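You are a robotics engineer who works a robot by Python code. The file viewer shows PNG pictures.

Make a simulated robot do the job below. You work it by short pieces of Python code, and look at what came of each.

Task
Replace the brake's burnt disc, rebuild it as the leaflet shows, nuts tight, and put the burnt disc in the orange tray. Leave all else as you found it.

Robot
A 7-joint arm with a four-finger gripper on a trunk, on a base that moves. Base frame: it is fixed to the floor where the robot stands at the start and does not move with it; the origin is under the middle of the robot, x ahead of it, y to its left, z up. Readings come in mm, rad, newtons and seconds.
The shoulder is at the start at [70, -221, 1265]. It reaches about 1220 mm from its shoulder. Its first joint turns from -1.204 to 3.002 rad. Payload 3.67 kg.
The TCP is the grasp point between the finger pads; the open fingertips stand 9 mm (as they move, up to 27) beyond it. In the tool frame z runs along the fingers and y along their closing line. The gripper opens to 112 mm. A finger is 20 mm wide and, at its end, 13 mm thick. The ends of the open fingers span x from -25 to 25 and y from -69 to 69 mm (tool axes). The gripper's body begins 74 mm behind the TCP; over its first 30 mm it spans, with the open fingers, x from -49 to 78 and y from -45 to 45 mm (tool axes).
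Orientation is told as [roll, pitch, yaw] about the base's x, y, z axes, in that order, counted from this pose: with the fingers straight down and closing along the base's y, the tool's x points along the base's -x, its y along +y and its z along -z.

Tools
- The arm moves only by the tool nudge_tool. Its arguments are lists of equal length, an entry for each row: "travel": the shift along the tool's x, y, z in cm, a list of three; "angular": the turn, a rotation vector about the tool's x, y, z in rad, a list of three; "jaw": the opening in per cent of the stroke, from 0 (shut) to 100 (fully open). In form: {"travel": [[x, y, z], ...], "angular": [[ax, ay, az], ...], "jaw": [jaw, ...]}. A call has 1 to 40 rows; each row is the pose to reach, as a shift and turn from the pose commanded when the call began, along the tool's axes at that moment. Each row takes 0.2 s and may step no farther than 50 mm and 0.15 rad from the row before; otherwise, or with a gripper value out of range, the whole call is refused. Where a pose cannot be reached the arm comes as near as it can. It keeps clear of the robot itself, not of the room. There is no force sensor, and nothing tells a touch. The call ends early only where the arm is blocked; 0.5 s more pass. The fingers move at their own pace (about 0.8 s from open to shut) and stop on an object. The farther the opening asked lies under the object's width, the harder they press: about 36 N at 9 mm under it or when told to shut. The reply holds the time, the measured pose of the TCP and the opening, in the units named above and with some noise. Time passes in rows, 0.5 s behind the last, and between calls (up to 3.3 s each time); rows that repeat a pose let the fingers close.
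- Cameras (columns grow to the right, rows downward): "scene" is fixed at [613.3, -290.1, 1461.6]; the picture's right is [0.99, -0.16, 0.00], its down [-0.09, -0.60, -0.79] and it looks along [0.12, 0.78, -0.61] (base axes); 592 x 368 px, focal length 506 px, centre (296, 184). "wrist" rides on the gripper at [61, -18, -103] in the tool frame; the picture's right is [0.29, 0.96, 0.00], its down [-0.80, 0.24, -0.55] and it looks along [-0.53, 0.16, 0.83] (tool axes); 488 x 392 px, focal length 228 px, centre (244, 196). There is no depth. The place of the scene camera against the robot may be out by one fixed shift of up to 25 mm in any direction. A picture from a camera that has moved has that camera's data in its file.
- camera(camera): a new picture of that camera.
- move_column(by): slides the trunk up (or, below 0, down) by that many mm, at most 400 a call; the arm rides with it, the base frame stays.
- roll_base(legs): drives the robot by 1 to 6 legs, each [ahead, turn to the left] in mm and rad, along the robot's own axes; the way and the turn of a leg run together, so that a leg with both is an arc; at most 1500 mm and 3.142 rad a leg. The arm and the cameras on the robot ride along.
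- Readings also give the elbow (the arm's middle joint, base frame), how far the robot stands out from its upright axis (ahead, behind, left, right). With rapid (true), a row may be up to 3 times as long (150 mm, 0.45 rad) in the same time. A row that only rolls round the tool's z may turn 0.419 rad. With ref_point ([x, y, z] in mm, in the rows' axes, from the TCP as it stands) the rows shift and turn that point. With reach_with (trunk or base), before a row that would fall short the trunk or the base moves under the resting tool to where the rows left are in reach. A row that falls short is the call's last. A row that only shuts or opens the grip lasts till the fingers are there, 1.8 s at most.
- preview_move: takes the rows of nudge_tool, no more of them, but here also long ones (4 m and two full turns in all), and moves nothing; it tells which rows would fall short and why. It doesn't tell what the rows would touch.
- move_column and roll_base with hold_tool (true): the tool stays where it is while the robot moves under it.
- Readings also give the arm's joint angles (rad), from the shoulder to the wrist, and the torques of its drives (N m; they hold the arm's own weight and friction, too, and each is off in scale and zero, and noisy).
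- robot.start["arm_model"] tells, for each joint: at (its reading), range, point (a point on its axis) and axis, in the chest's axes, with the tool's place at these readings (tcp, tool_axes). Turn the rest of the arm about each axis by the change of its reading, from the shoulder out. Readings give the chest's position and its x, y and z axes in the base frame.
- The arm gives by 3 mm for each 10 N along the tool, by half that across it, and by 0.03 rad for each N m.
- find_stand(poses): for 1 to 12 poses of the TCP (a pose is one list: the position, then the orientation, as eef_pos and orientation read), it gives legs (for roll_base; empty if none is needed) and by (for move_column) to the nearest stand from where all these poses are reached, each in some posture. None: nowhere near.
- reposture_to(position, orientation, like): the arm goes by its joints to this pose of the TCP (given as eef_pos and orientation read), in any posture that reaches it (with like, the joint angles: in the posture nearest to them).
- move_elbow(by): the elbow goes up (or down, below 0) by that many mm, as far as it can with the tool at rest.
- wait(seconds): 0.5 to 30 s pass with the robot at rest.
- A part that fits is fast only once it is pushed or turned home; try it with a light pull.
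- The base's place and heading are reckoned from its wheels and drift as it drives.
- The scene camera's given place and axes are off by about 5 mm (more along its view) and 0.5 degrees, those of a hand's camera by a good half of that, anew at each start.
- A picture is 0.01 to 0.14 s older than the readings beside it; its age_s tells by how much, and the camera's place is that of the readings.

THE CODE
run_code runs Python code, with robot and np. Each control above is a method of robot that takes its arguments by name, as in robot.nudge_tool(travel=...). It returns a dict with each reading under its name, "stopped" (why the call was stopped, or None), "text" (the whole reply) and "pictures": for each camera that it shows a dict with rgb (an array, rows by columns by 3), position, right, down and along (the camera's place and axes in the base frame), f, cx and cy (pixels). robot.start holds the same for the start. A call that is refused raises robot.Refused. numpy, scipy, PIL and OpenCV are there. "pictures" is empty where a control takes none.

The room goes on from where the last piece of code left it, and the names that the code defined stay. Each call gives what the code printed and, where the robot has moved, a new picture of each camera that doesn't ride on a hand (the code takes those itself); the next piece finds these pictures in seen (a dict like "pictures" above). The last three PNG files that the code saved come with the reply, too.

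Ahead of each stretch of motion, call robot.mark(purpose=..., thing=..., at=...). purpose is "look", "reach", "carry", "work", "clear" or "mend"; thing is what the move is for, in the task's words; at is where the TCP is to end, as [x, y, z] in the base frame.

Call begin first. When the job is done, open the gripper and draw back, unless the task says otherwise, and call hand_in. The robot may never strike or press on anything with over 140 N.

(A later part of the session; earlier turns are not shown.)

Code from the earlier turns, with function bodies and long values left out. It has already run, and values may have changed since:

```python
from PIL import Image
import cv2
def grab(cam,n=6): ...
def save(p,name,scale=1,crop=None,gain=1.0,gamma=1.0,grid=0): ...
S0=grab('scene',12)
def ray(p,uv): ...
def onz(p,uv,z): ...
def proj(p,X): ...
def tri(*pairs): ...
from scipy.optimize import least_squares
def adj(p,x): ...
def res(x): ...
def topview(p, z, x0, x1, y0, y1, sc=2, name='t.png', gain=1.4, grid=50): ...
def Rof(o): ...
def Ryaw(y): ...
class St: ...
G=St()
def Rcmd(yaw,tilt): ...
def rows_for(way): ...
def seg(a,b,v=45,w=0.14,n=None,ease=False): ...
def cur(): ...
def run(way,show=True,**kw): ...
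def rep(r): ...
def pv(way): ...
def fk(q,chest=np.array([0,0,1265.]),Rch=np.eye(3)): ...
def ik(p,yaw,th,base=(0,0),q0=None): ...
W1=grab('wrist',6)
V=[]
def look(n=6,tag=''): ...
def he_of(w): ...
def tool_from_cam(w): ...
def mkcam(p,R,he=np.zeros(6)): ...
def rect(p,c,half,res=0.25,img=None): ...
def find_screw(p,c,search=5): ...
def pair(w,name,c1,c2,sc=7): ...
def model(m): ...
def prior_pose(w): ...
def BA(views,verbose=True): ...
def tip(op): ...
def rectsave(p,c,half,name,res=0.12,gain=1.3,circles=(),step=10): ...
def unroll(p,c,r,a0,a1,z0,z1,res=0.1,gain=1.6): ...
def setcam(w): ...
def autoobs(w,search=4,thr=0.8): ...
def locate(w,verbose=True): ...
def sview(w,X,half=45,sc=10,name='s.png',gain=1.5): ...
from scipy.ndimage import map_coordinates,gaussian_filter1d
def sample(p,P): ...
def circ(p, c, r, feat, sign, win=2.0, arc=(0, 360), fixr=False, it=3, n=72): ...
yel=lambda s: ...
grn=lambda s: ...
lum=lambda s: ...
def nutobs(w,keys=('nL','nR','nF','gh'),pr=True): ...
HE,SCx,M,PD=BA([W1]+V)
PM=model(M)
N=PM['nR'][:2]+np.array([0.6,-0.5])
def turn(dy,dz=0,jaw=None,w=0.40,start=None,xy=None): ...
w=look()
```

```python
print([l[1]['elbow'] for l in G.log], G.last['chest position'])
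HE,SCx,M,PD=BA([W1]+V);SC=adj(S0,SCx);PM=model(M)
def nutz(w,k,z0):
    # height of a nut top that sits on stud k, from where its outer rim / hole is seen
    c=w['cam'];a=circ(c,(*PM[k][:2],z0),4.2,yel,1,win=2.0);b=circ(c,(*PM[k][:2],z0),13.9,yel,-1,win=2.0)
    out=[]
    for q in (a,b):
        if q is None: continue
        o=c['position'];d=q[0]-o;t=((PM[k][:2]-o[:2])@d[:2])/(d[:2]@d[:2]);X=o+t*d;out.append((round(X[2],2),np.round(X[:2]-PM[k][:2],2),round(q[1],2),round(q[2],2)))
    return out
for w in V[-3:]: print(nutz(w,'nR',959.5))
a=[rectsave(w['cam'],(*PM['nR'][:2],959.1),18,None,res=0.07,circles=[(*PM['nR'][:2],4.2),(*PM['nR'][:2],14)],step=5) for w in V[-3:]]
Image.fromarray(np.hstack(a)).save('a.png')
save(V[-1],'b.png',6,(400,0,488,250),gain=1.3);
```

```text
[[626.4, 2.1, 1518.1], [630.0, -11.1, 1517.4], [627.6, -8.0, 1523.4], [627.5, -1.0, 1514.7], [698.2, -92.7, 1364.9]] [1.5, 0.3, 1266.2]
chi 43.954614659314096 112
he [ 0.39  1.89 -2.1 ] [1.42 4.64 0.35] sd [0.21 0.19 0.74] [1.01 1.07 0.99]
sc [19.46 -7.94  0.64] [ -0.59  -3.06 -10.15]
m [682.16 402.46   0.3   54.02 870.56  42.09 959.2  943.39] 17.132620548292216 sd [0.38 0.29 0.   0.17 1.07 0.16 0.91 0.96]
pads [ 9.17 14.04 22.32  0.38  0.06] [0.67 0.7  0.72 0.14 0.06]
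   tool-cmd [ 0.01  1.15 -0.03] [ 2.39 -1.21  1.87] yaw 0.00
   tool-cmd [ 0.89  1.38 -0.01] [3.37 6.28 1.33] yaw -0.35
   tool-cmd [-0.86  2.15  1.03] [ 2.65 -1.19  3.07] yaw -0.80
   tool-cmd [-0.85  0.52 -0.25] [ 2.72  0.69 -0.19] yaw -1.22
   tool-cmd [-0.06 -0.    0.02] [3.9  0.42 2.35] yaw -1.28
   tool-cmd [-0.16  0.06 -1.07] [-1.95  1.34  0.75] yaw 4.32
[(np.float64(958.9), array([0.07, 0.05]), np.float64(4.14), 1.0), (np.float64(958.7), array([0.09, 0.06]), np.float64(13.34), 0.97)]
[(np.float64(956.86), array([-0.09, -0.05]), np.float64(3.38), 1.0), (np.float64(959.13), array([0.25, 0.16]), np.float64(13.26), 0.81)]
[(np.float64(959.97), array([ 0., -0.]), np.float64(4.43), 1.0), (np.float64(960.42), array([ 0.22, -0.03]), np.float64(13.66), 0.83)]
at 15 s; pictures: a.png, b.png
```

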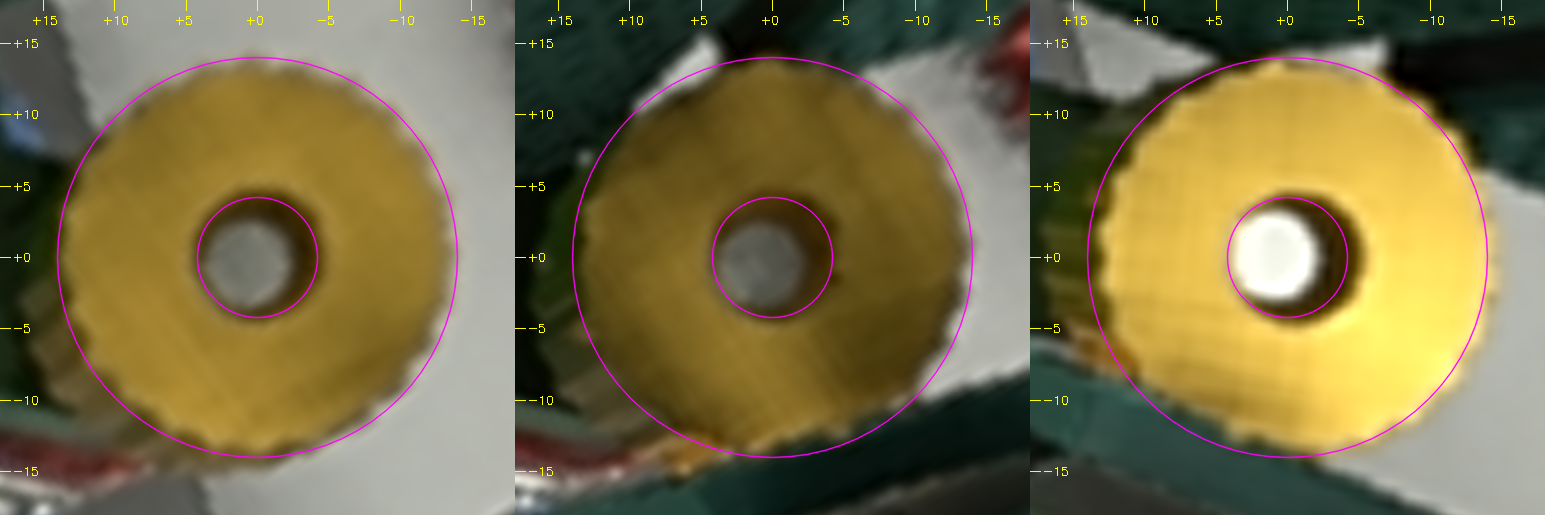

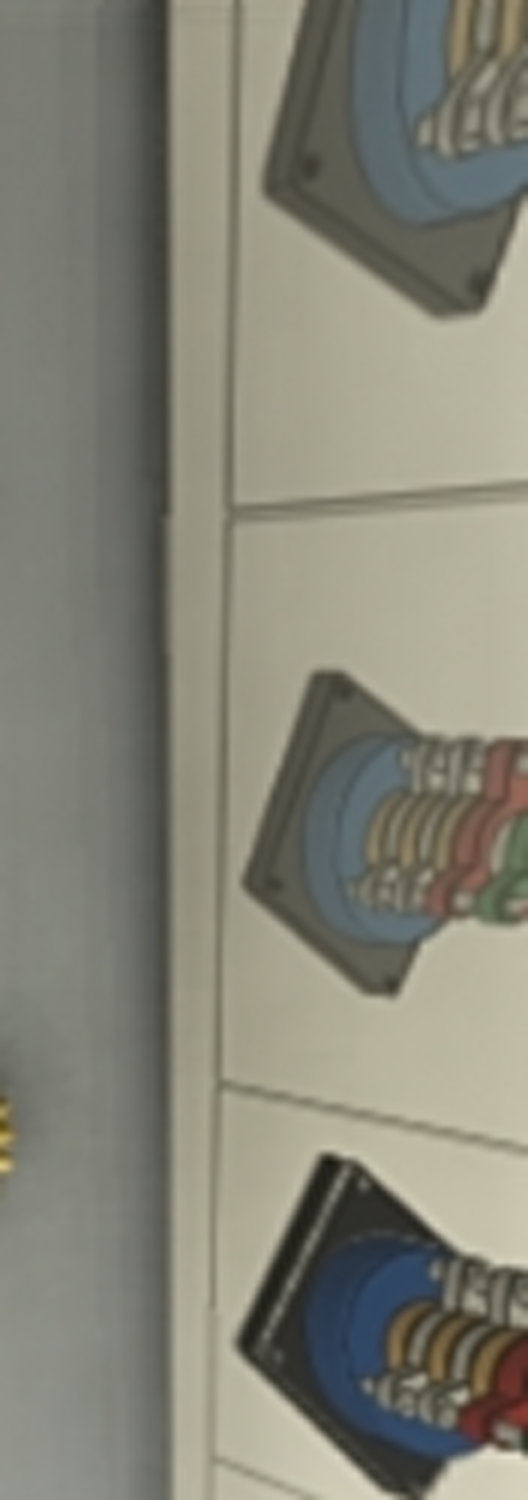

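```python
JO=31.5;JC=12
def stroke(N,z,ya,yb,dz,jc=JC):
    # let go, wind back to ya at height z, grip, turn to yb while rising dz
    p,y,j=cur();way=[]
    if j<JO-1: way.append((p,y,JO))
    way+=turn(ya-y,z-p[2],JO,start=(p,y,JO),xy=N)
    way.append((way[-1][0],way[-1][1],jc))
    way+=turn(yb-ya,dz,jc,start=way[-1])
    return way
def check(k,z0,keys=None,pics=False):
    w=look();autoobs(w);nutobs(w,keys if keys is not None else [a for a in ON if a!=k],False);locate(w);h=nutz(w,k,z0)
    print('   nut',[(float(a[0]),a[1].tolist(),float(a[3])) for a in h],'elbow',G.last['elbow'])
    if pics: save(w,'w.png',2.5,gain=1.3,grid=20)
    return w
ON=['nL','nF','nR','gh']
N=PM['nR'][:2]+np.array([0.2,-0.1])
for i in range(2):
    run(stroke(N,977.8+1.12*i,-1.28,4.32,2.2))
    w=check('nR',961.3+1.1*i,pics=True)
```

```text
t22.8 pos [673.6, 361.3, 978.9] err [ 0.62 -0.02 -1.1 ] rp [-0.001, 0.001] yaw 4.320 dyaw -0.002 open 25.2 
    q [1.836, 0.621, 1.089, 1.761, -1.41, -1.218, -2.608] tq [52.02, -2.07, 19.48, -2.35, 0.15, 0.17, 0.04]
tool [672.89 361.41 979.05] -cmd [-0.09  0.09 -0.95] rot [ 0.31  0.93 -0.68] ['s2', 'nL', 'nF', 'gh'] chi 5.5
   nut [(961.16, [-0.01, 0.0], 1.0), (961.57, [0.19, -0.03], 0.83)] elbow [701.3, -90.1, 1362.5]
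t30.8 pos [672.7, 360.9, 980.1] err [-0.28 -0.42 -1.02] rp [0.0, 0.001] yaw 4.320 dyaw 0.005 open 25.2 
    q [1.824, 0.625, 1.1, 1.761, -1.421, -1.222, -2.611] tq [51.73, -0.52, 17.75, -1.95, 0.22, -1.09, -0.14]
tool [673.   361.61 980.01] -cmd [ 0.01  0.29 -1.11] rot [ 1.07 -0.43  4.93] ['s2', 'nL', 'nF', 'gh'] chi 2.9
   nut [(962.22, [-0.01, 0.0], 1.0), (962.65, [0.21, -0.03], 0.85)] elbow [703.7, -91.3, 1362.2]
at 31 s; pictures: scene, w.png
```

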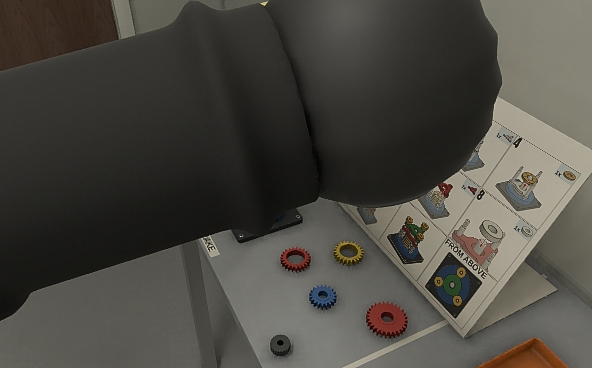

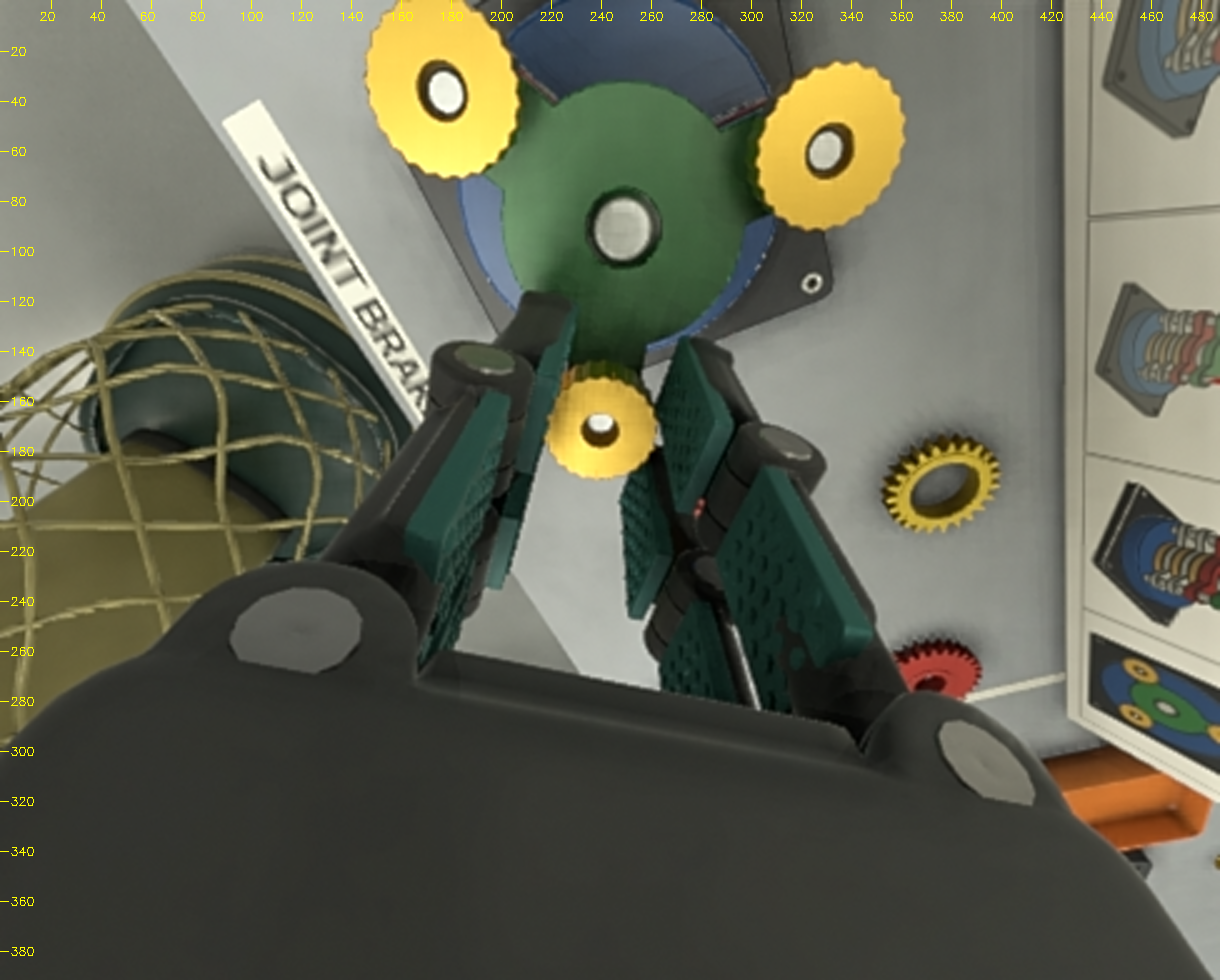

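```python
def unscrew(k,N,h,ya,yb,maxn=10):
    # h: present top height of the nut
    step=(yb-ya)/2/np.pi*1.25
    for i in range(maxn):
        run(stroke(N,h+17.9,ya,yb,step+1.5),show=False)
        w=check(k,h+step);q=nutz(w,k,h+step)
        hn=float(q[0][0]) if q[0][3]>0.8 else float(q[1][0])-0.3
        lag=w['cmd'][0][2]-w['tool'][0][2]
        print('   stroke',i,'rise %.2f'%(hn-h),'lag %.2f'%lag,'open',G.last['opening'],'q7',G.last['joint angles'][6])
        d=hn-h;h=hn
        if abs(d-step)>0.45 or lag<0.55: break
    return h
h=unscrew('nR',N,962.22,-1.28,4.32,8)
save(V[-1],'w.png',2.5,gain=1.3,grid=20);
```

```text
tool [673.03 361.4  981.41] -cmd [ 0.05  0.08 -1.32] rot [ 1.98  2.29 -1.25] ['s2', 'nL', 'nF', 'gh'] chi 3.8
   nut [(963.32, [0.06, -0.01], 1.0), (963.62, [0.26, -0.04], 0.83)] elbow [700.0, -93.7, 1359.3]
   stroke 0 rise 1.10 lag 1.32 open 25.2 q7 -2.608
tool [672.46 361.45 983.83] -cmd [-0.52  0.13 -0.01] rot [ 1.99 -0.24 -4.26] ['s2', 'nL', 'nF', 'gh'] chi 11.7
   nut [(965.95, [-0.38, 0.05], 1.0), (966.03, [-0.29, 0.04], 0.89)] elbow [700.0, -93.7, 1359.3]
   stroke 1 rise 2.63 lag 0.01 open 25.4 q7 -2.599
at 47 s; pictures: scene, w.png
```

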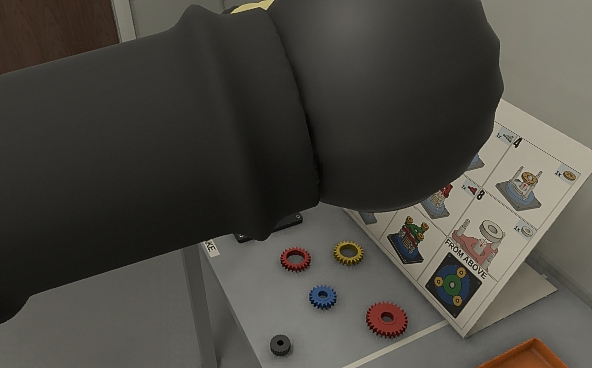

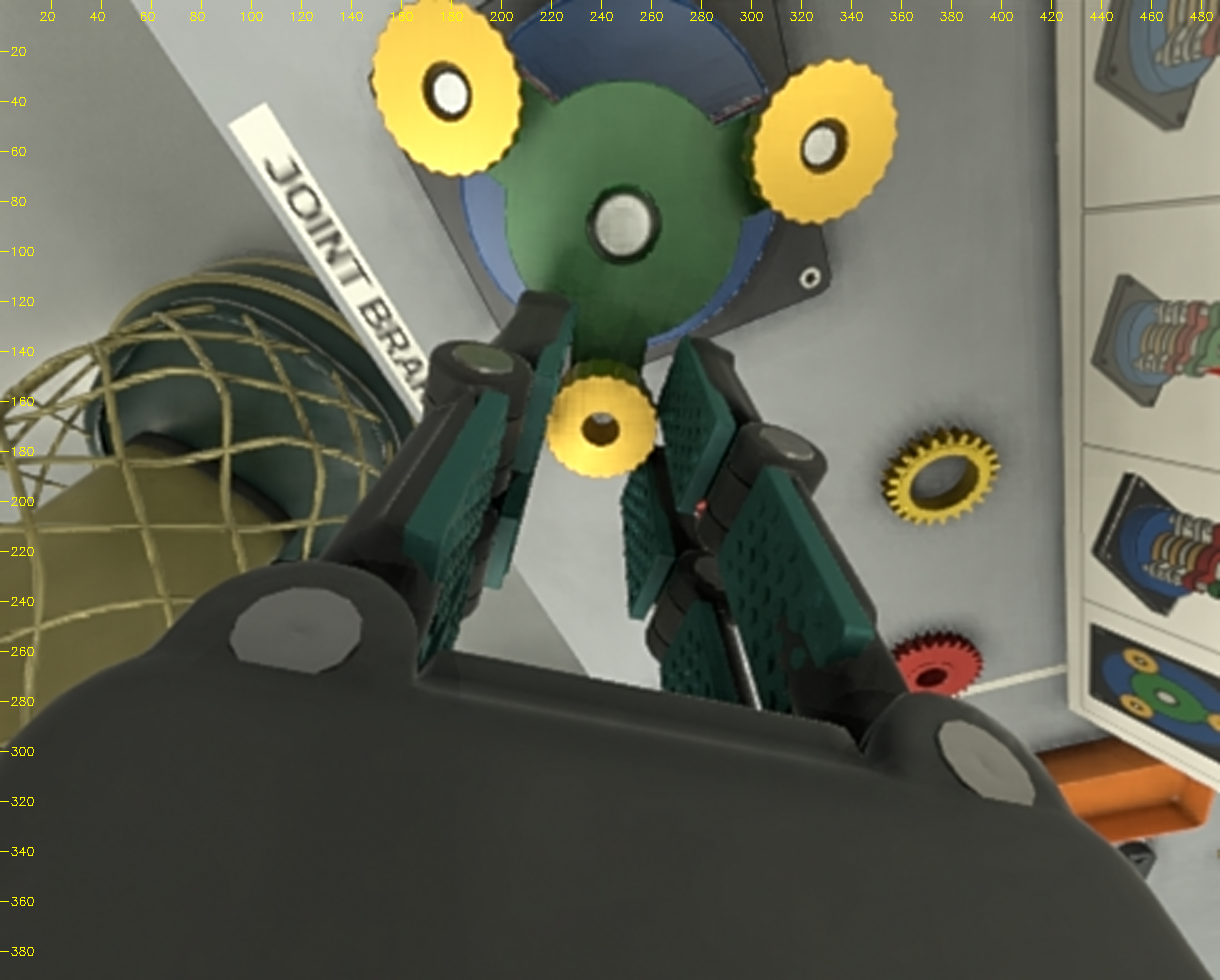

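```python
def corner(p,uv):
    g=p['rgb'].mean(2).astype(np.float32);c=np.float32([[np.array(uv)-.5]]);cv2.cornerSubPix(g,c,(3,3),(-1,-1),(3,40,0.01));return c[0,0]+.5
A=[(V[0]['cam'],(161,128.5)),(V[1]['cam'],(158.5,105)),(V[2]['cam'],(163.5,125.5)),(V[3]['cam'],(157,134.5))]
B=[(V[1]['cam'],(147,95.5)),(V[2]['cam'],(147.5,120.5)),(V[3]['cam'],(140.5,130.5)),(SC,(210.5,257.5))]
Cc=[(V[0]['cam'],(265.5,86.5)),(V[4]['cam'],(102.5,39)),(W1['cam'],(208.5,192.7)),(SC,(195,206.5))]
D=[(V[0]['cam'],(261.5,71.5)),(V[4]['cam'],(87,48)),(W1['cam'],(208,183.5)),(SC,(186.5,209))]
SC['rgb']=S0['rgb']
for L in (A,B,Cc,D): print(tri(*[(p,corner(p,uv)) for p,uv in L]))
L=[(V[0]['cam'],(290.7,238)),(V[2]['cam'],(423.5,103.5)),(V[3]['cam'],(440.5,94)),(SC,(315.3,178))]
print(tri(*[(p,corner(p,uv)) for p,uv in L]))
```

```text
(array([608.03, 307.04, 859.74]), [array([-0.1, -0.3]), array([1. , 0.9]), array([-0.9,  0.2]), array([-0. , -0.5])])
(array([592.61, 301.75, 859.5 ]), [array([-0. , -0.3]), array([-0.3, -0. ]), array([-0.6, -0.3]), array([0.7, 0. ])])
(array([567.15, 440.16, 859.72]), [array([-0.1,  0. ]), array([-0.2, -0.1]), array([ 0. , -0.1]), array([ 0.1, -0.1])])
(array([551.18, 434.46, 858.55]), [array([-1.1, -0.5]), array([0.1, 1.7]), array([1.6, 0.8]), array([0.3, 0.2])])
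(array([804.26, 482.21, 864.52]), [array([ 0.2, -0.2]), array([-0.5,  0.3]), array([-0.3,  0.1]), array([ 0.2, -0.2])])
at 47 s; pictures: none, as the robot has not moved
```

```python
TZ=859.4
from scipy.interpolate import PchipInterpolator
def path(keys,v=40,w=0.38,start=None,nmin=0):
    # smooth path through key poses (pos,yaw,jaw); eased in and out
    ks=[start or cur()]+list(keys);X=np.array([np.r_[k[0],k[1],k[2]] for k in ks],float)
    d=np.maximum(np.linalg.norm(np.diff(X[:,:3],axis=0),axis=1)/v,np.abs(np.diff(X[:,3]))/w);d=np.maximum(d,0.6);t=np.r_[0,np.cumsum(d)]
    f=PchipInterpolator(t,X,axis=0);n=max(nmin,int(np.ceil(t[-1]))+1)
    while True:
        inc=np.ones(n);inc[0]=inc[-1]=0.5 if n>1 else 1;Y=f(np.r_[0,np.cumsum(inc)/inc.sum()]*t[-1])
        if np.linalg.norm(np.diff(Y[:,:3],axis=0),axis=1).max()<min(49,v*1.2) and np.abs(np.diff(Y[:,3])).max()<min(0.41,w*1.08): break
        n+=1
    return [(y[:3],y[3],y[4]) for y in Y[1:]]
PARK={'nR':np.array([646.,278]),'nF':np.array([661.,229]),'nL':np.array([676.,180])}
robot.mark(purpose='carry',thing='first nut',at=[*PARK['nR'],893])
p=G.p.copy()
way=[(p+[0,0,5],4.32,JC),(p+[0,0,14],4.32,JC)]
way+=path([((*p[:2],1008),4.2,JC),((*(PARK['nR']*.8+p[:2]*.2),990),2.6,JC),((*PARK['nR'],935),1.9,JC),((*PARK['nR'],903),1.87,JC)],start=way[-1])
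for x in way: print(x[0],round(x[1],2))
run(way)
w=look();autoobs(w);locate(w);save(w,'w.png',2.5,gain=1.3,grid=20);sview(w,(*PARK['nR'],880));
```

```text
[672.98 361.32 988.83] 4.32
[672.98 361.32 997.83] 4.32
[ 672.98  361.32 1006.45] 4.24
[ 671.93  358.07 1007.56] 4.02
[ 668.13  346.33 1005.72] 3.73
[ 662.76  329.76 1002.49] 3.39
[657.11 312.29 997.92] 3.04
[652.44 297.89 992.06] 2.7
[649.18 287.82 979.4 ] 2.34
[646.49 279.52 951.22] 1.99
[646.   278.   920.39] 1.88
[646. 278. 903.] 1.87
Traceback (most recent call last):
  File "code24", line 20, in <module>
    run(way)
    ~~~^^^^^
  File "code7", line 25, in run
    r=robot.nudge_tool(**rows_for(way),**kw)
Refused: row 4 steps farther than a row can; nothing moved
at 47 s; pictures: scene
```

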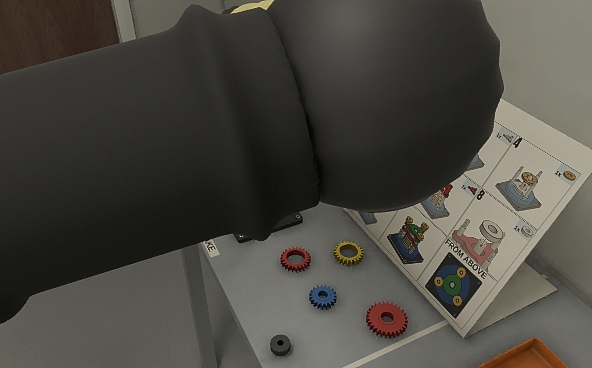

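```python
run(way,rapid=True)
w=look();autoobs(w);locate(w);save(w,'w.png',2.5,gain=1.3,grid=20);sview(w,(*PARK['nR'],880));
```

```text
t49.8 pos [645.9, 277.8, 903.6] err [-0.1 -0.2  0.6] rp [0.001, 0.004] yaw 1.870 dyaw 0.006 open 25.4 
    q [1.861, 0.696, 0.901, 1.929, -1.518, -1.051, -0.08] tq [45.39, -3.58, 15.11, -0.56, -0.03, 0.02, 0.0]
tool [645.8  279.38 904.07] -cmd [-0.2   1.38  1.07] rot [-3.42 -0.34  6.58] ['s2'] chi 0.8
at 50 s; pictures: scene, w.png, s.png
```

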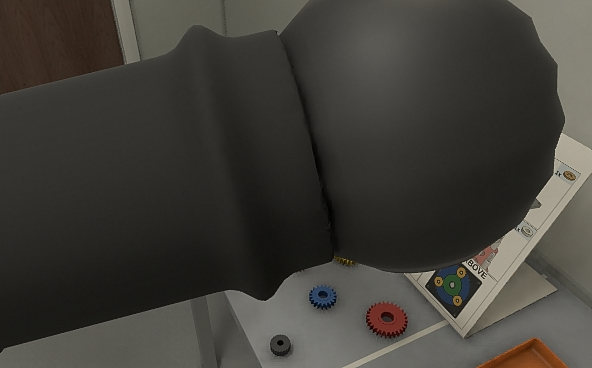

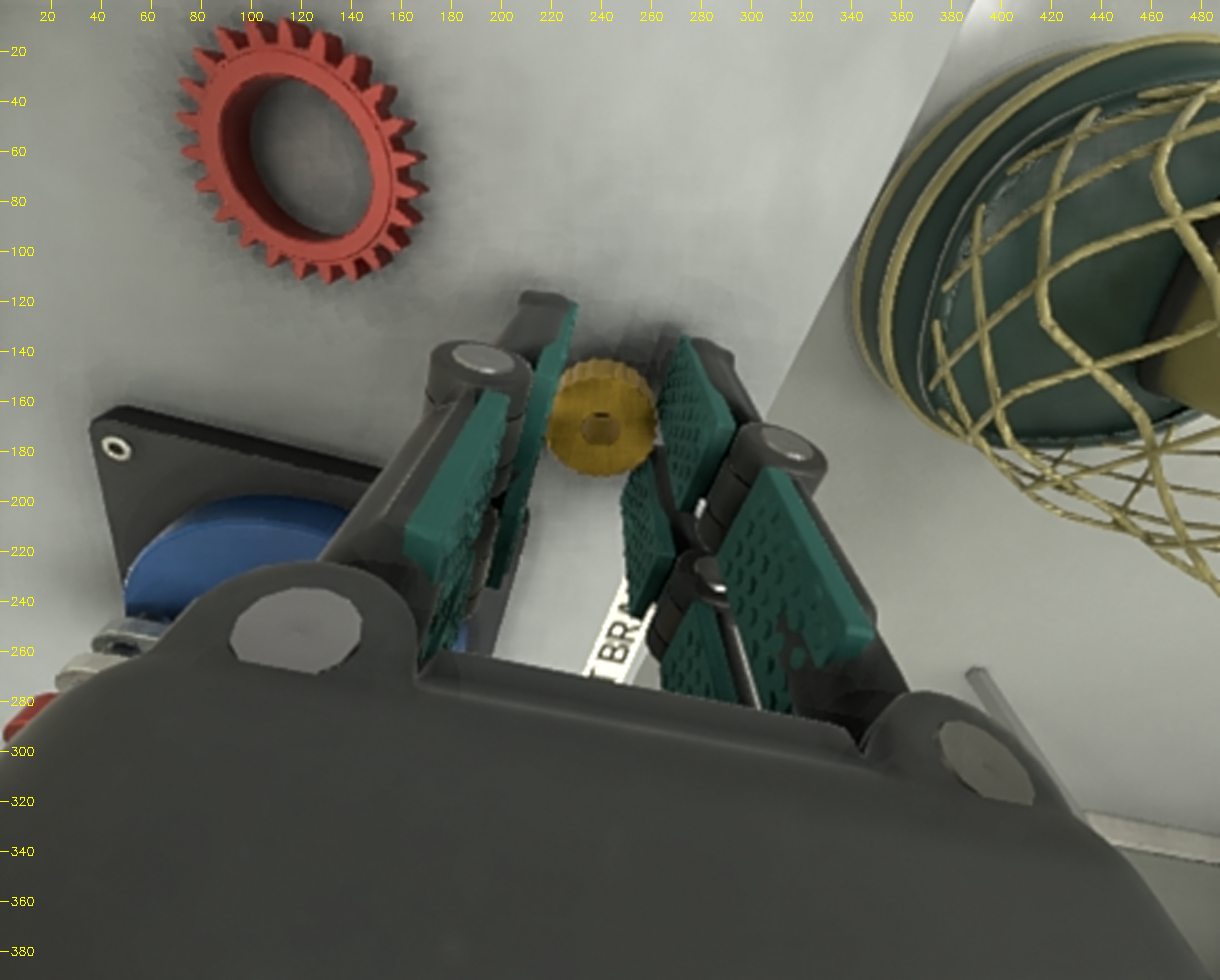

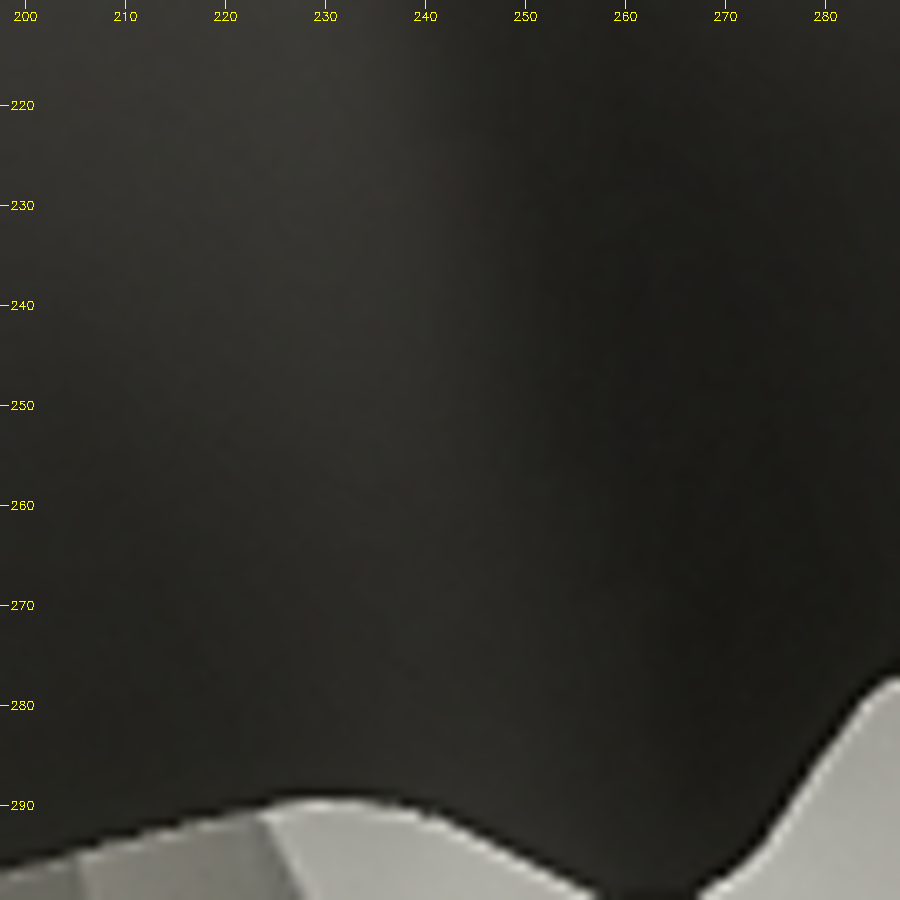

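```python
P=PARK['nR']
run([((*P,896),1.87,JC),((*P,892.6),1.87,JC),((*P,892.3),1.87,JC)])
w=look();autoobs(w);locate(w);print(G.last['elbow'])
a=circ(w['cam'],(*P,875.2),13.5,yel,-1,win=3);print(a)
robot.mark(purpose='clear',thing='first nut',at=[*P,915])
run([((*P,892.3),1.87,JO),((*P,900),1.87,JO+2),((*P,920),1.87,36)])
w=look();autoobs(w);locate(w);a=circ(w['cam'],(*P,875.2),13.5,yel,-1,win=3);print(a);save(w,'w1.png',2,gain=1.3,grid=20)
ON=['nL','nF','gh']
N=PM['nF'][:2]+np.array([0.2,-0.1])
robot.mark(purpose='reach',thing='second nut',at=[*N,977])
run(path([((P[0]+3,P[1]+6,985),1.0,36),((700,370,1015),-0.4,36),((*N,1000),-1.3,36)]),rapid=True)
w=check('nF',959.2,keys=ON,pics=True)
```

```text
t50.7 pos [646.6, 279.2, 892.5] err [0.6 1.2 0.2] rp [0.0, 0.003] yaw 1.870 dyaw -0.004 open 25.4 
    q [1.85, 0.691, 0.892, 1.923, -1.529, -1.037, -0.066] tq [45.76, -2.14, 14.86, -0.01, -0.35, -0.1, -0.12]
tool [645.5  279.63 893.09] -cmd [-0.5   1.63  0.79] rot [-2.78 -0.84 -2.78] ['s2'] chi 4.8
[704.6, -130.4, 1357.2]
(array([645.57, 279.57, 875.2 ]), np.float64(13.59348688797529), 0.6527777777777778)
t52.0 pos [645.2, 280.3, 920.6] err [-0.8  2.3  0.6] rp [0.0, 0.001] yaw 1.870 dyaw -0.004 open 40.5 
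    q [1.878, 0.705, 0.911, 1.937, -1.503, -1.07, -0.079] tq [45.62, -4.05, 14.57, -0.51, -0.08, -0.3, -0.1]
tool [645.14 279.69 920.63] -cmd [-0.86  1.69  0.63] rot [-2.01 -0.69 -2.63] ['s1', 's2'] chi 1.7
(array([645.9 , 278.86, 875.2 ]), np.float64(13.568742864255551), 0.9722222222222222)
t54.3 pos [721.9, 416.4, 999.7] err [-0.68  1.64 -0.3 ] rp [0.002, -0.007] yaw -1.300 dyaw -0.006 open 40.5 
    q [2.011, 0.403, 0.792, 1.55, -1.089, -1.044, 2.81] tq [52.0, -1.9, 13.55, -6.3, -0.04, -0.18, -0.13]
tool [ 721.98  416.08 1001.82] -cmd [-0.61  1.32  1.82] rot [-3.78 -2.82 -6.28] ['s0', 's1', 's3', 'nL', 'nF'] chi 29.7
   nut [(958.47, [-0.05, -0.03], 1.0), (960.19, [-0.18, -0.1], 0.93)] elbow [658.4, -1.2, 1451.3]
at 54 s; pictures: scene, w1.png, w.png
```

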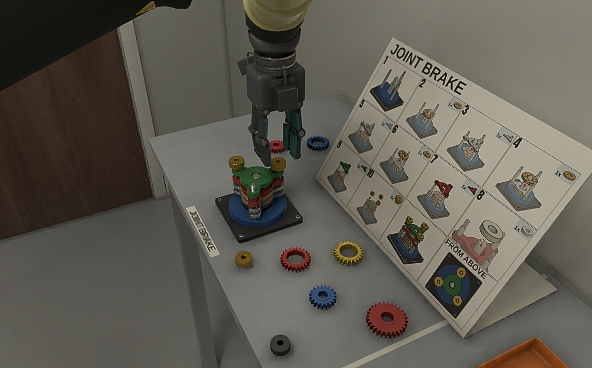

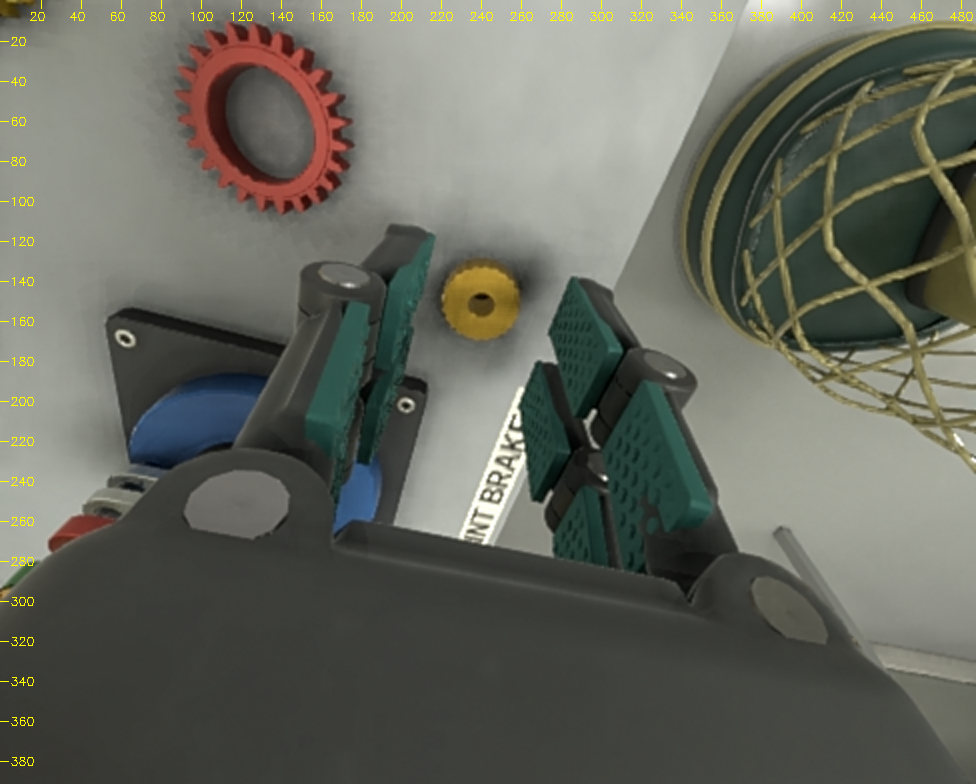

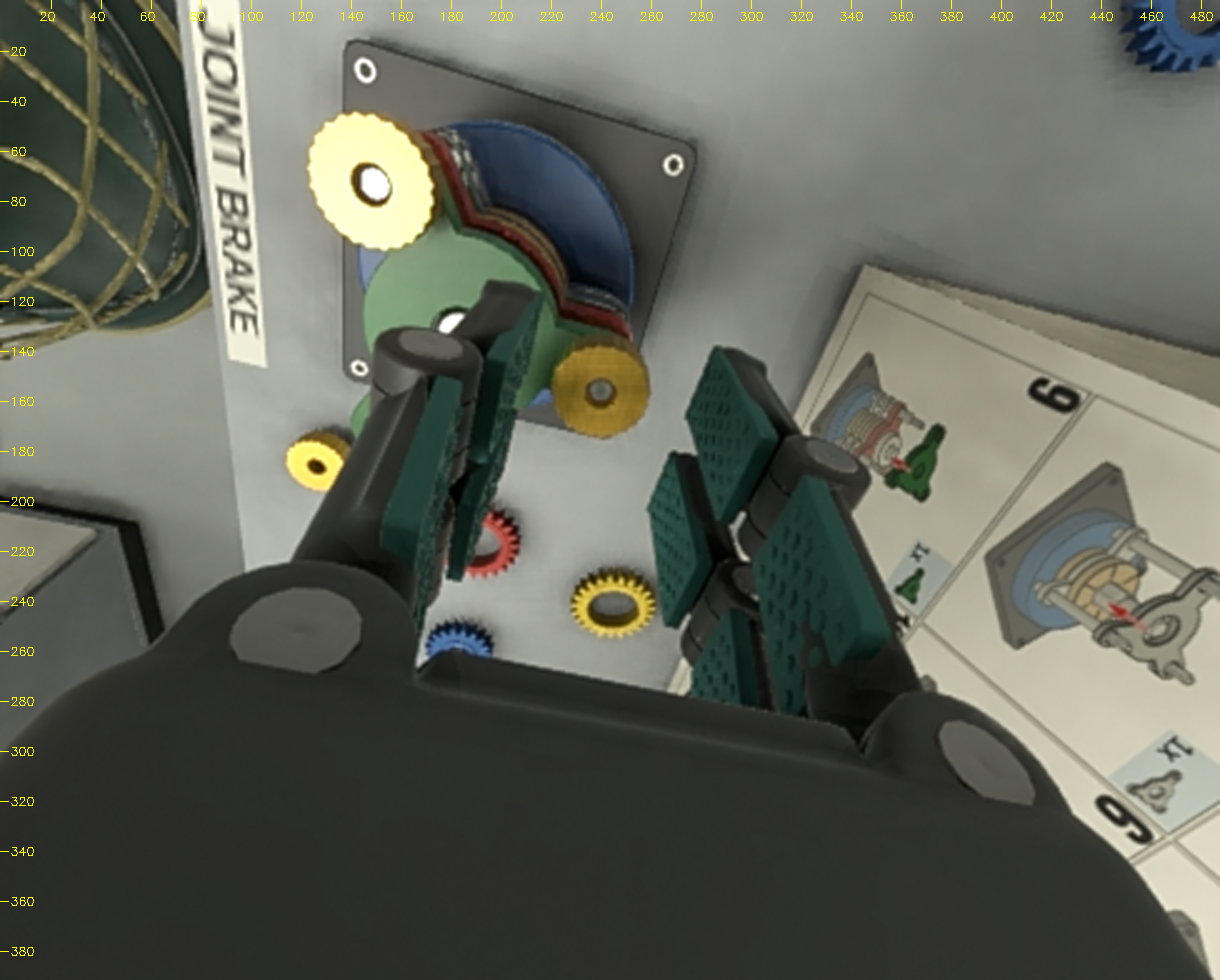

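```python
NUT={'nR':np.array([645.9,278.9])}
N=PM['nF'][:2]+np.array([0.3,-0.4])
def first_stroke(N,ya,yb):
    way=[((*N,987),ya,34),((*N,978),ya,JO+1),((*N,976.8),ya,JO+1),((*N,976.8),ya,JC)]
    return way,turn(yb-ya,2.2,start=way[-1])
a,b=first_stroke(N,-1.3,4.3)
run(a,show=False)
robot.mark(purpose='work',thing='second nut: unscrew',at=[*N,984])
run(b)
w=check('nF',960.3)
h=float(nutz(w,'nF',960.3)[0][0])
h=unscrew('nF',N,h,-1.3,4.3,5)
save(V[-1],'w.png',2.5,gain=1.3,grid=20);
```

```text
t59.3 pos [722.9, 414.1, 977.9] err [ 0.22 -0.36 -1.1 ] rp [0.002, 0.0] yaw 4.300 dyaw 0.003 open 25.7 
    q [1.719, 0.553, 1.216, 1.548, -1.436, -1.3, -2.695] tq [52.85, 0.92, 16.83, -0.34, 0.44, -1.09, -0.03]
tool [722.6  415.41 978.74] -cmd [-0.08  0.95 -0.26] rot [ 0.8  -0.81  2.75] ['s0', 's3', 'nL'] chi 6.9
   nut [(960.19, [-0.07, 0.01], 1.0), (960.67, [0.04, -0.01], 0.88)] elbow [702.2, -50.0, 1325.9]
tool [722.54 414.87 980.25] -cmd [-0.15  0.41 -0.45] rot [ 0.49  3.29 -0.74] ['s0', 's3', 'nL'] chi 5.3
   nut [(961.19, [0.01, -0.0], 1.0), (961.77, [0.18, -0.03], 0.83)] elbow [699.2, -53.9, 1323.5]
   stroke 0 rise 1.00 lag 0.45 open 25.2 q7 -2.693
at 67 s; pictures: scene, w.png
```

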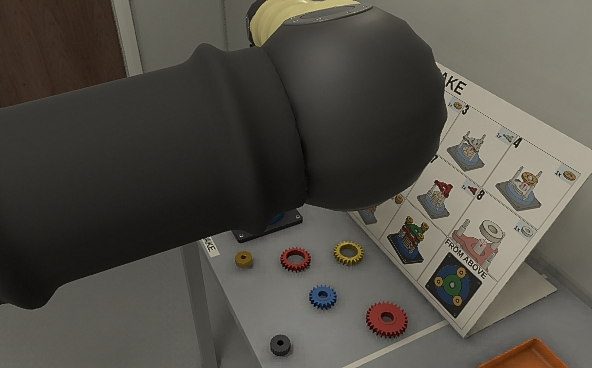

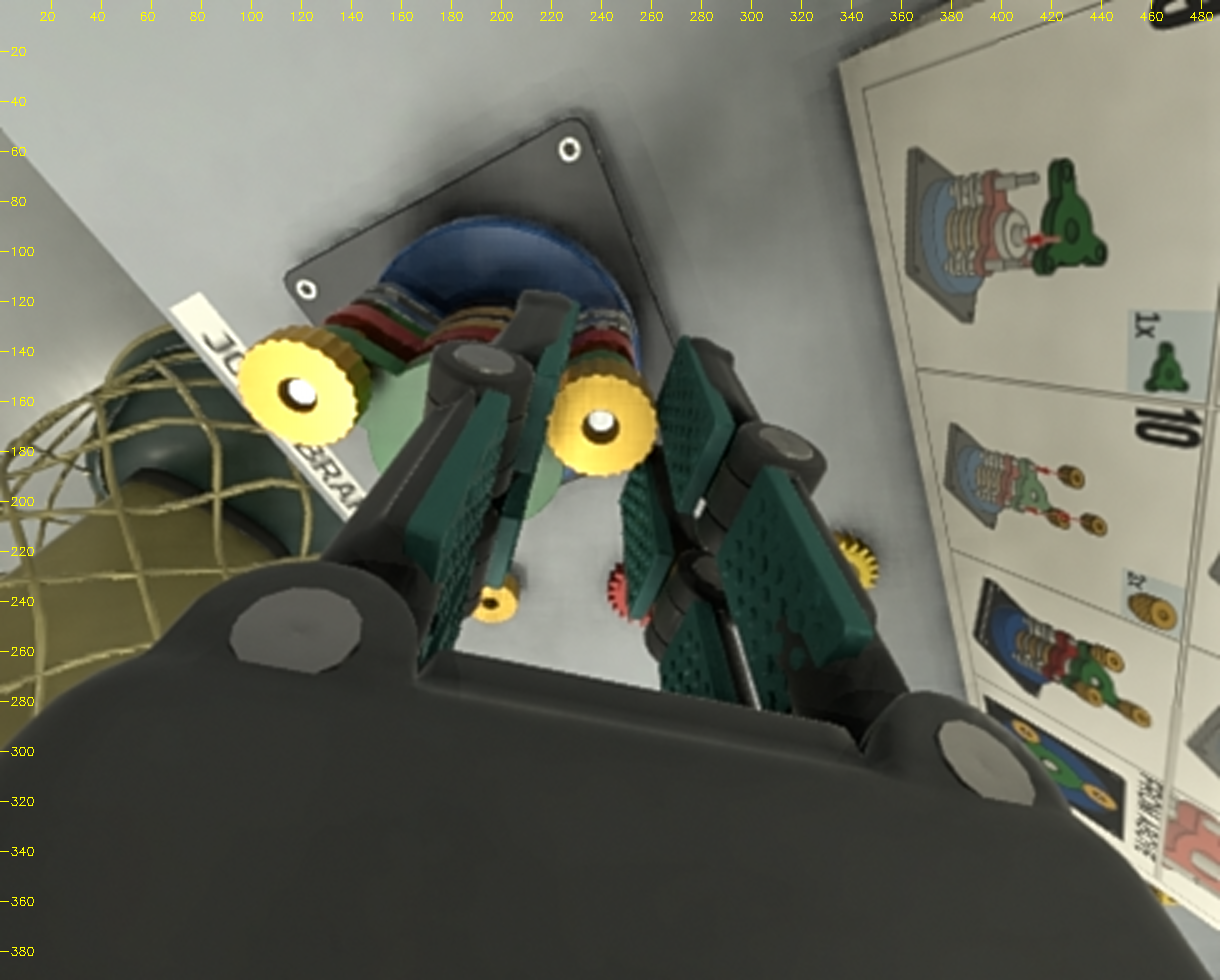

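```python
def unscrew(k,N,h,ya,yb,maxn=10):
    step=(yb-ya)/2/np.pi*1.25
    for i in range(maxn):
        run(stroke(N,h+17.6,ya,yb,step+1.6),show=False)
        w=check(k,h+step);q=nutz(w,k,h+step)
        hn=float(q[0][0]) if q[0][3]>0.8 else float(q[1][0])-0.3
        print('   stroke',i,'rise %.2f'%(hn-h),'open',G.last['opening'],'q7',G.last['joint angles'][6])
        d=hn-h;h=hn
        if abs(d-step)>0.55: break
    return h
h=unscrew('nF',N,h,-1.3,4.3,3)
save(V[-1],'w.png',2.5,gain=1.3,grid=20);
```

```text
tool [722.59 414.87 980.39] -cmd [-0.1   0.41 -1.12] rot [ 0.71  3.73 -0.31] ['s0', 's3', 'nL'] chi 4.7
   nut [(962.37, [0.03, -0.01], 1.0), (962.76, [0.14, -0.02], 0.86)] elbow [699.7, -51.1, 1319.1]
   stroke 0 rise 1.18 open 25.2 q7 -2.695
tool [722.64 414.95 982.84] -cmd [-0.05  0.49  0.16] rot [-0.37  0.63  1.38] ['s0', 's3', 'nL'] chi 8.6
   nut [(963.64, [0.15, -0.02], 1.0), (964.02, [0.29, -0.05], 0.86)] elbow [704.4, -55.6, 1322.5]
   stroke 1 rise 1.27 open 25.2 q7 -2.695
tool [722.33 414.78 984.85] -cmd [-0.36  0.32  0.9 ] rot [ 2.36  0.57 -0.7 ] ['s0', 's3', 'nL'] chi 6.4
   nut [(966.67, [-0.07, 0.01], 1.0), (966.87, [0.05, -0.01], 0.88)] elbow [704.4, -55.6, 1322.5]
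   stroke 2 rise 3.03 open 25.4 q7 -2.691
at 91 s; pictures: scene, w.png
```

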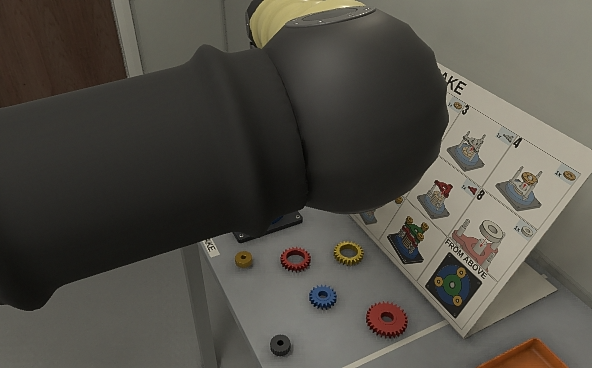

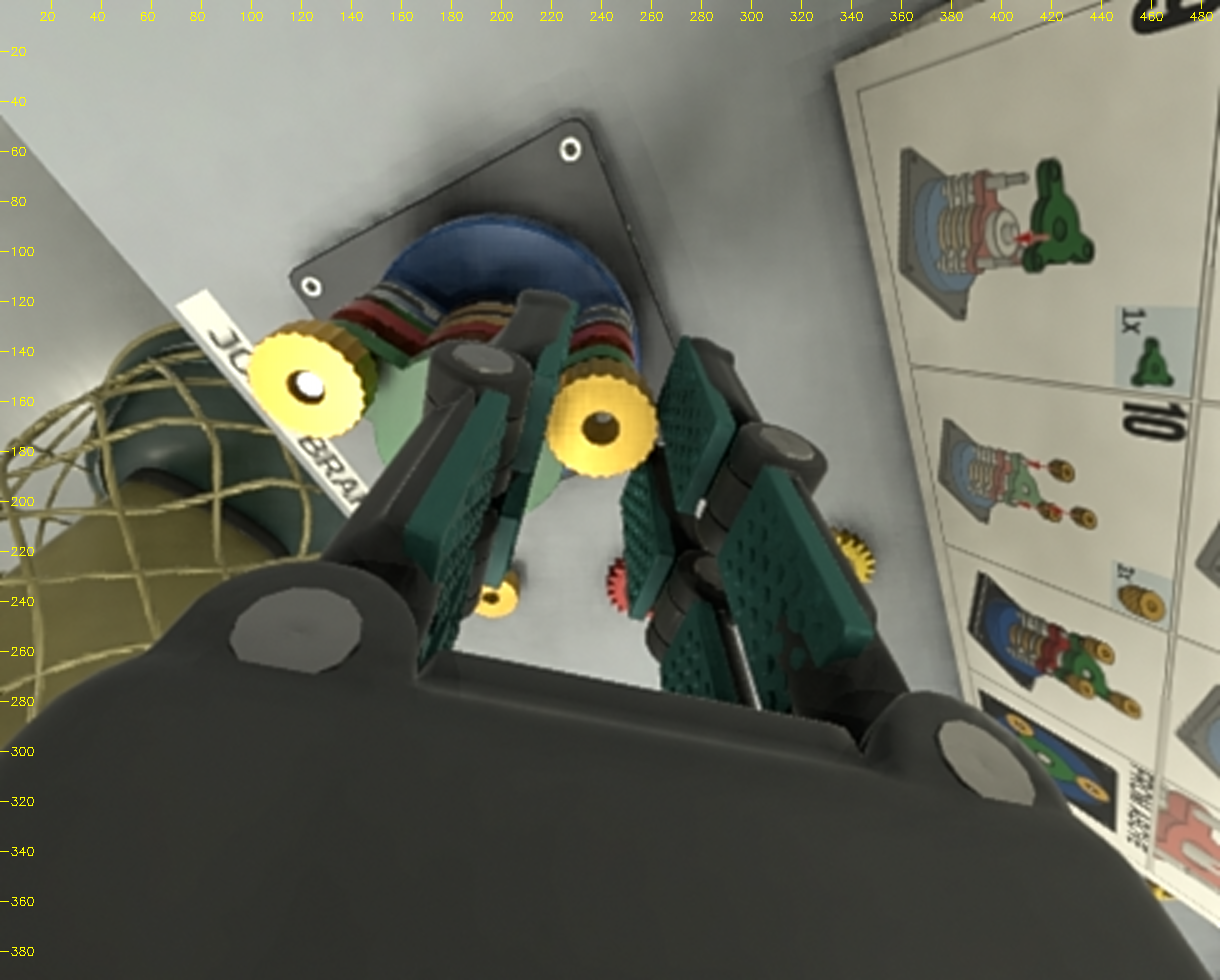

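```python
def park_nut(k,yaw,via):
    P=PARK[k];p=G.p.copy();y=G.yaw
    robot.mark(purpose='carry',thing='nut',at=[*P,893])
    way=[(p+[0,0,5],y,JC),(p+[0,0,14],y,JC)]
    way+=path([((*p[:2],1008),y-0.1,JC),(via,yaw+(y-yaw)*.3,JC),((*P,935),yaw+.03,JC),((*P,898),yaw,JC)],start=way[-1])
    way+=[((*P,893.5),yaw,JC),((*P,892.5),yaw,JC),((*P,892.5),yaw,JC)]
    run(way,rapid=True)
    robot.mark(purpose='clear',thing='nut',at=[*P,920])
    run([((*P,892.5),yaw,JO),((*P,900),yaw,JO+2),((*P,920),yaw,36)],show=False)
    w=look();autoobs(w);locate(w);a=circ(w['cam'],(*P,875.2),13.5,yel,-1,win=3);print(a,G.last['elbow']);save(w,'w1.png',2,gain=1.3,grid=20)
    NUT[k]=a[0][:2];return w
park_nut('nF',1.87,(672,262,990))
ON=['nL','gh'];P=PARK['nF']
N=PM['nL'][:2]+np.array([0.3,-0.3])
robot.mark(purpose='reach',thing='third nut',at=[*N,977])
run(path([((P[0],P[1]+10,985),1.1,36),((655,370,1015),-0.5,36),((*N,1000),-1.25,36)]),rapid=True)
w=check('nL',959.2,keys=ON,pics=True)
```

```text
t93.8 pos [660.3, 228.4, 893.0] err [-0.7 -0.6  0.5] rp [0.003, 0.004] yaw 1.870 dyaw 0.005 open 25.4 
    q [1.747, 0.85, 1.028, 1.972, -1.62, -1.152, -0.122] tq [42.84, -2.03, 15.53, 1.21, -0.21, -0.22, -0.06]
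tool [659.68 229.52 921.13] -cmd [-1.32  0.52  1.13] rot [-1.82  2.8  -4.41] ['s1', 's2'] chi 3.0
(array([664.44, 230.44, 875.2 ]), np.float64(13.600157949026947), 0.9444444444444444) [701.4, -214.3, 1325.0]
t97.8 pos [651.5, 430.8, 1002.3] err [-0.11  0.    2.3 ] rp [-0.005, -0.005] yaw -1.250 dyaw -0.003 open 40.4 
    q [1.871, 0.473, 1.066, 1.656, -1.314, -1.203, 2.971] tq [50.02, -0.23, 15.43, -3.1, -0.21, -0.01, -0.06]
tool [ 651.55  430.53 1002.25] -cmd [-0.06 -0.26  2.25] rot [-4.02  4.31 -2.34] ['s0', 's3', 'nL', 'gh'] chi 24.7
   nut [(958.55, [0.15, 0.1], 0.97), (959.93, [0.12, 0.08], 0.89)] elbow [684.2, -20.2, 1392.6]
at 98 s; pictures: scene, w1.png, w.png
```

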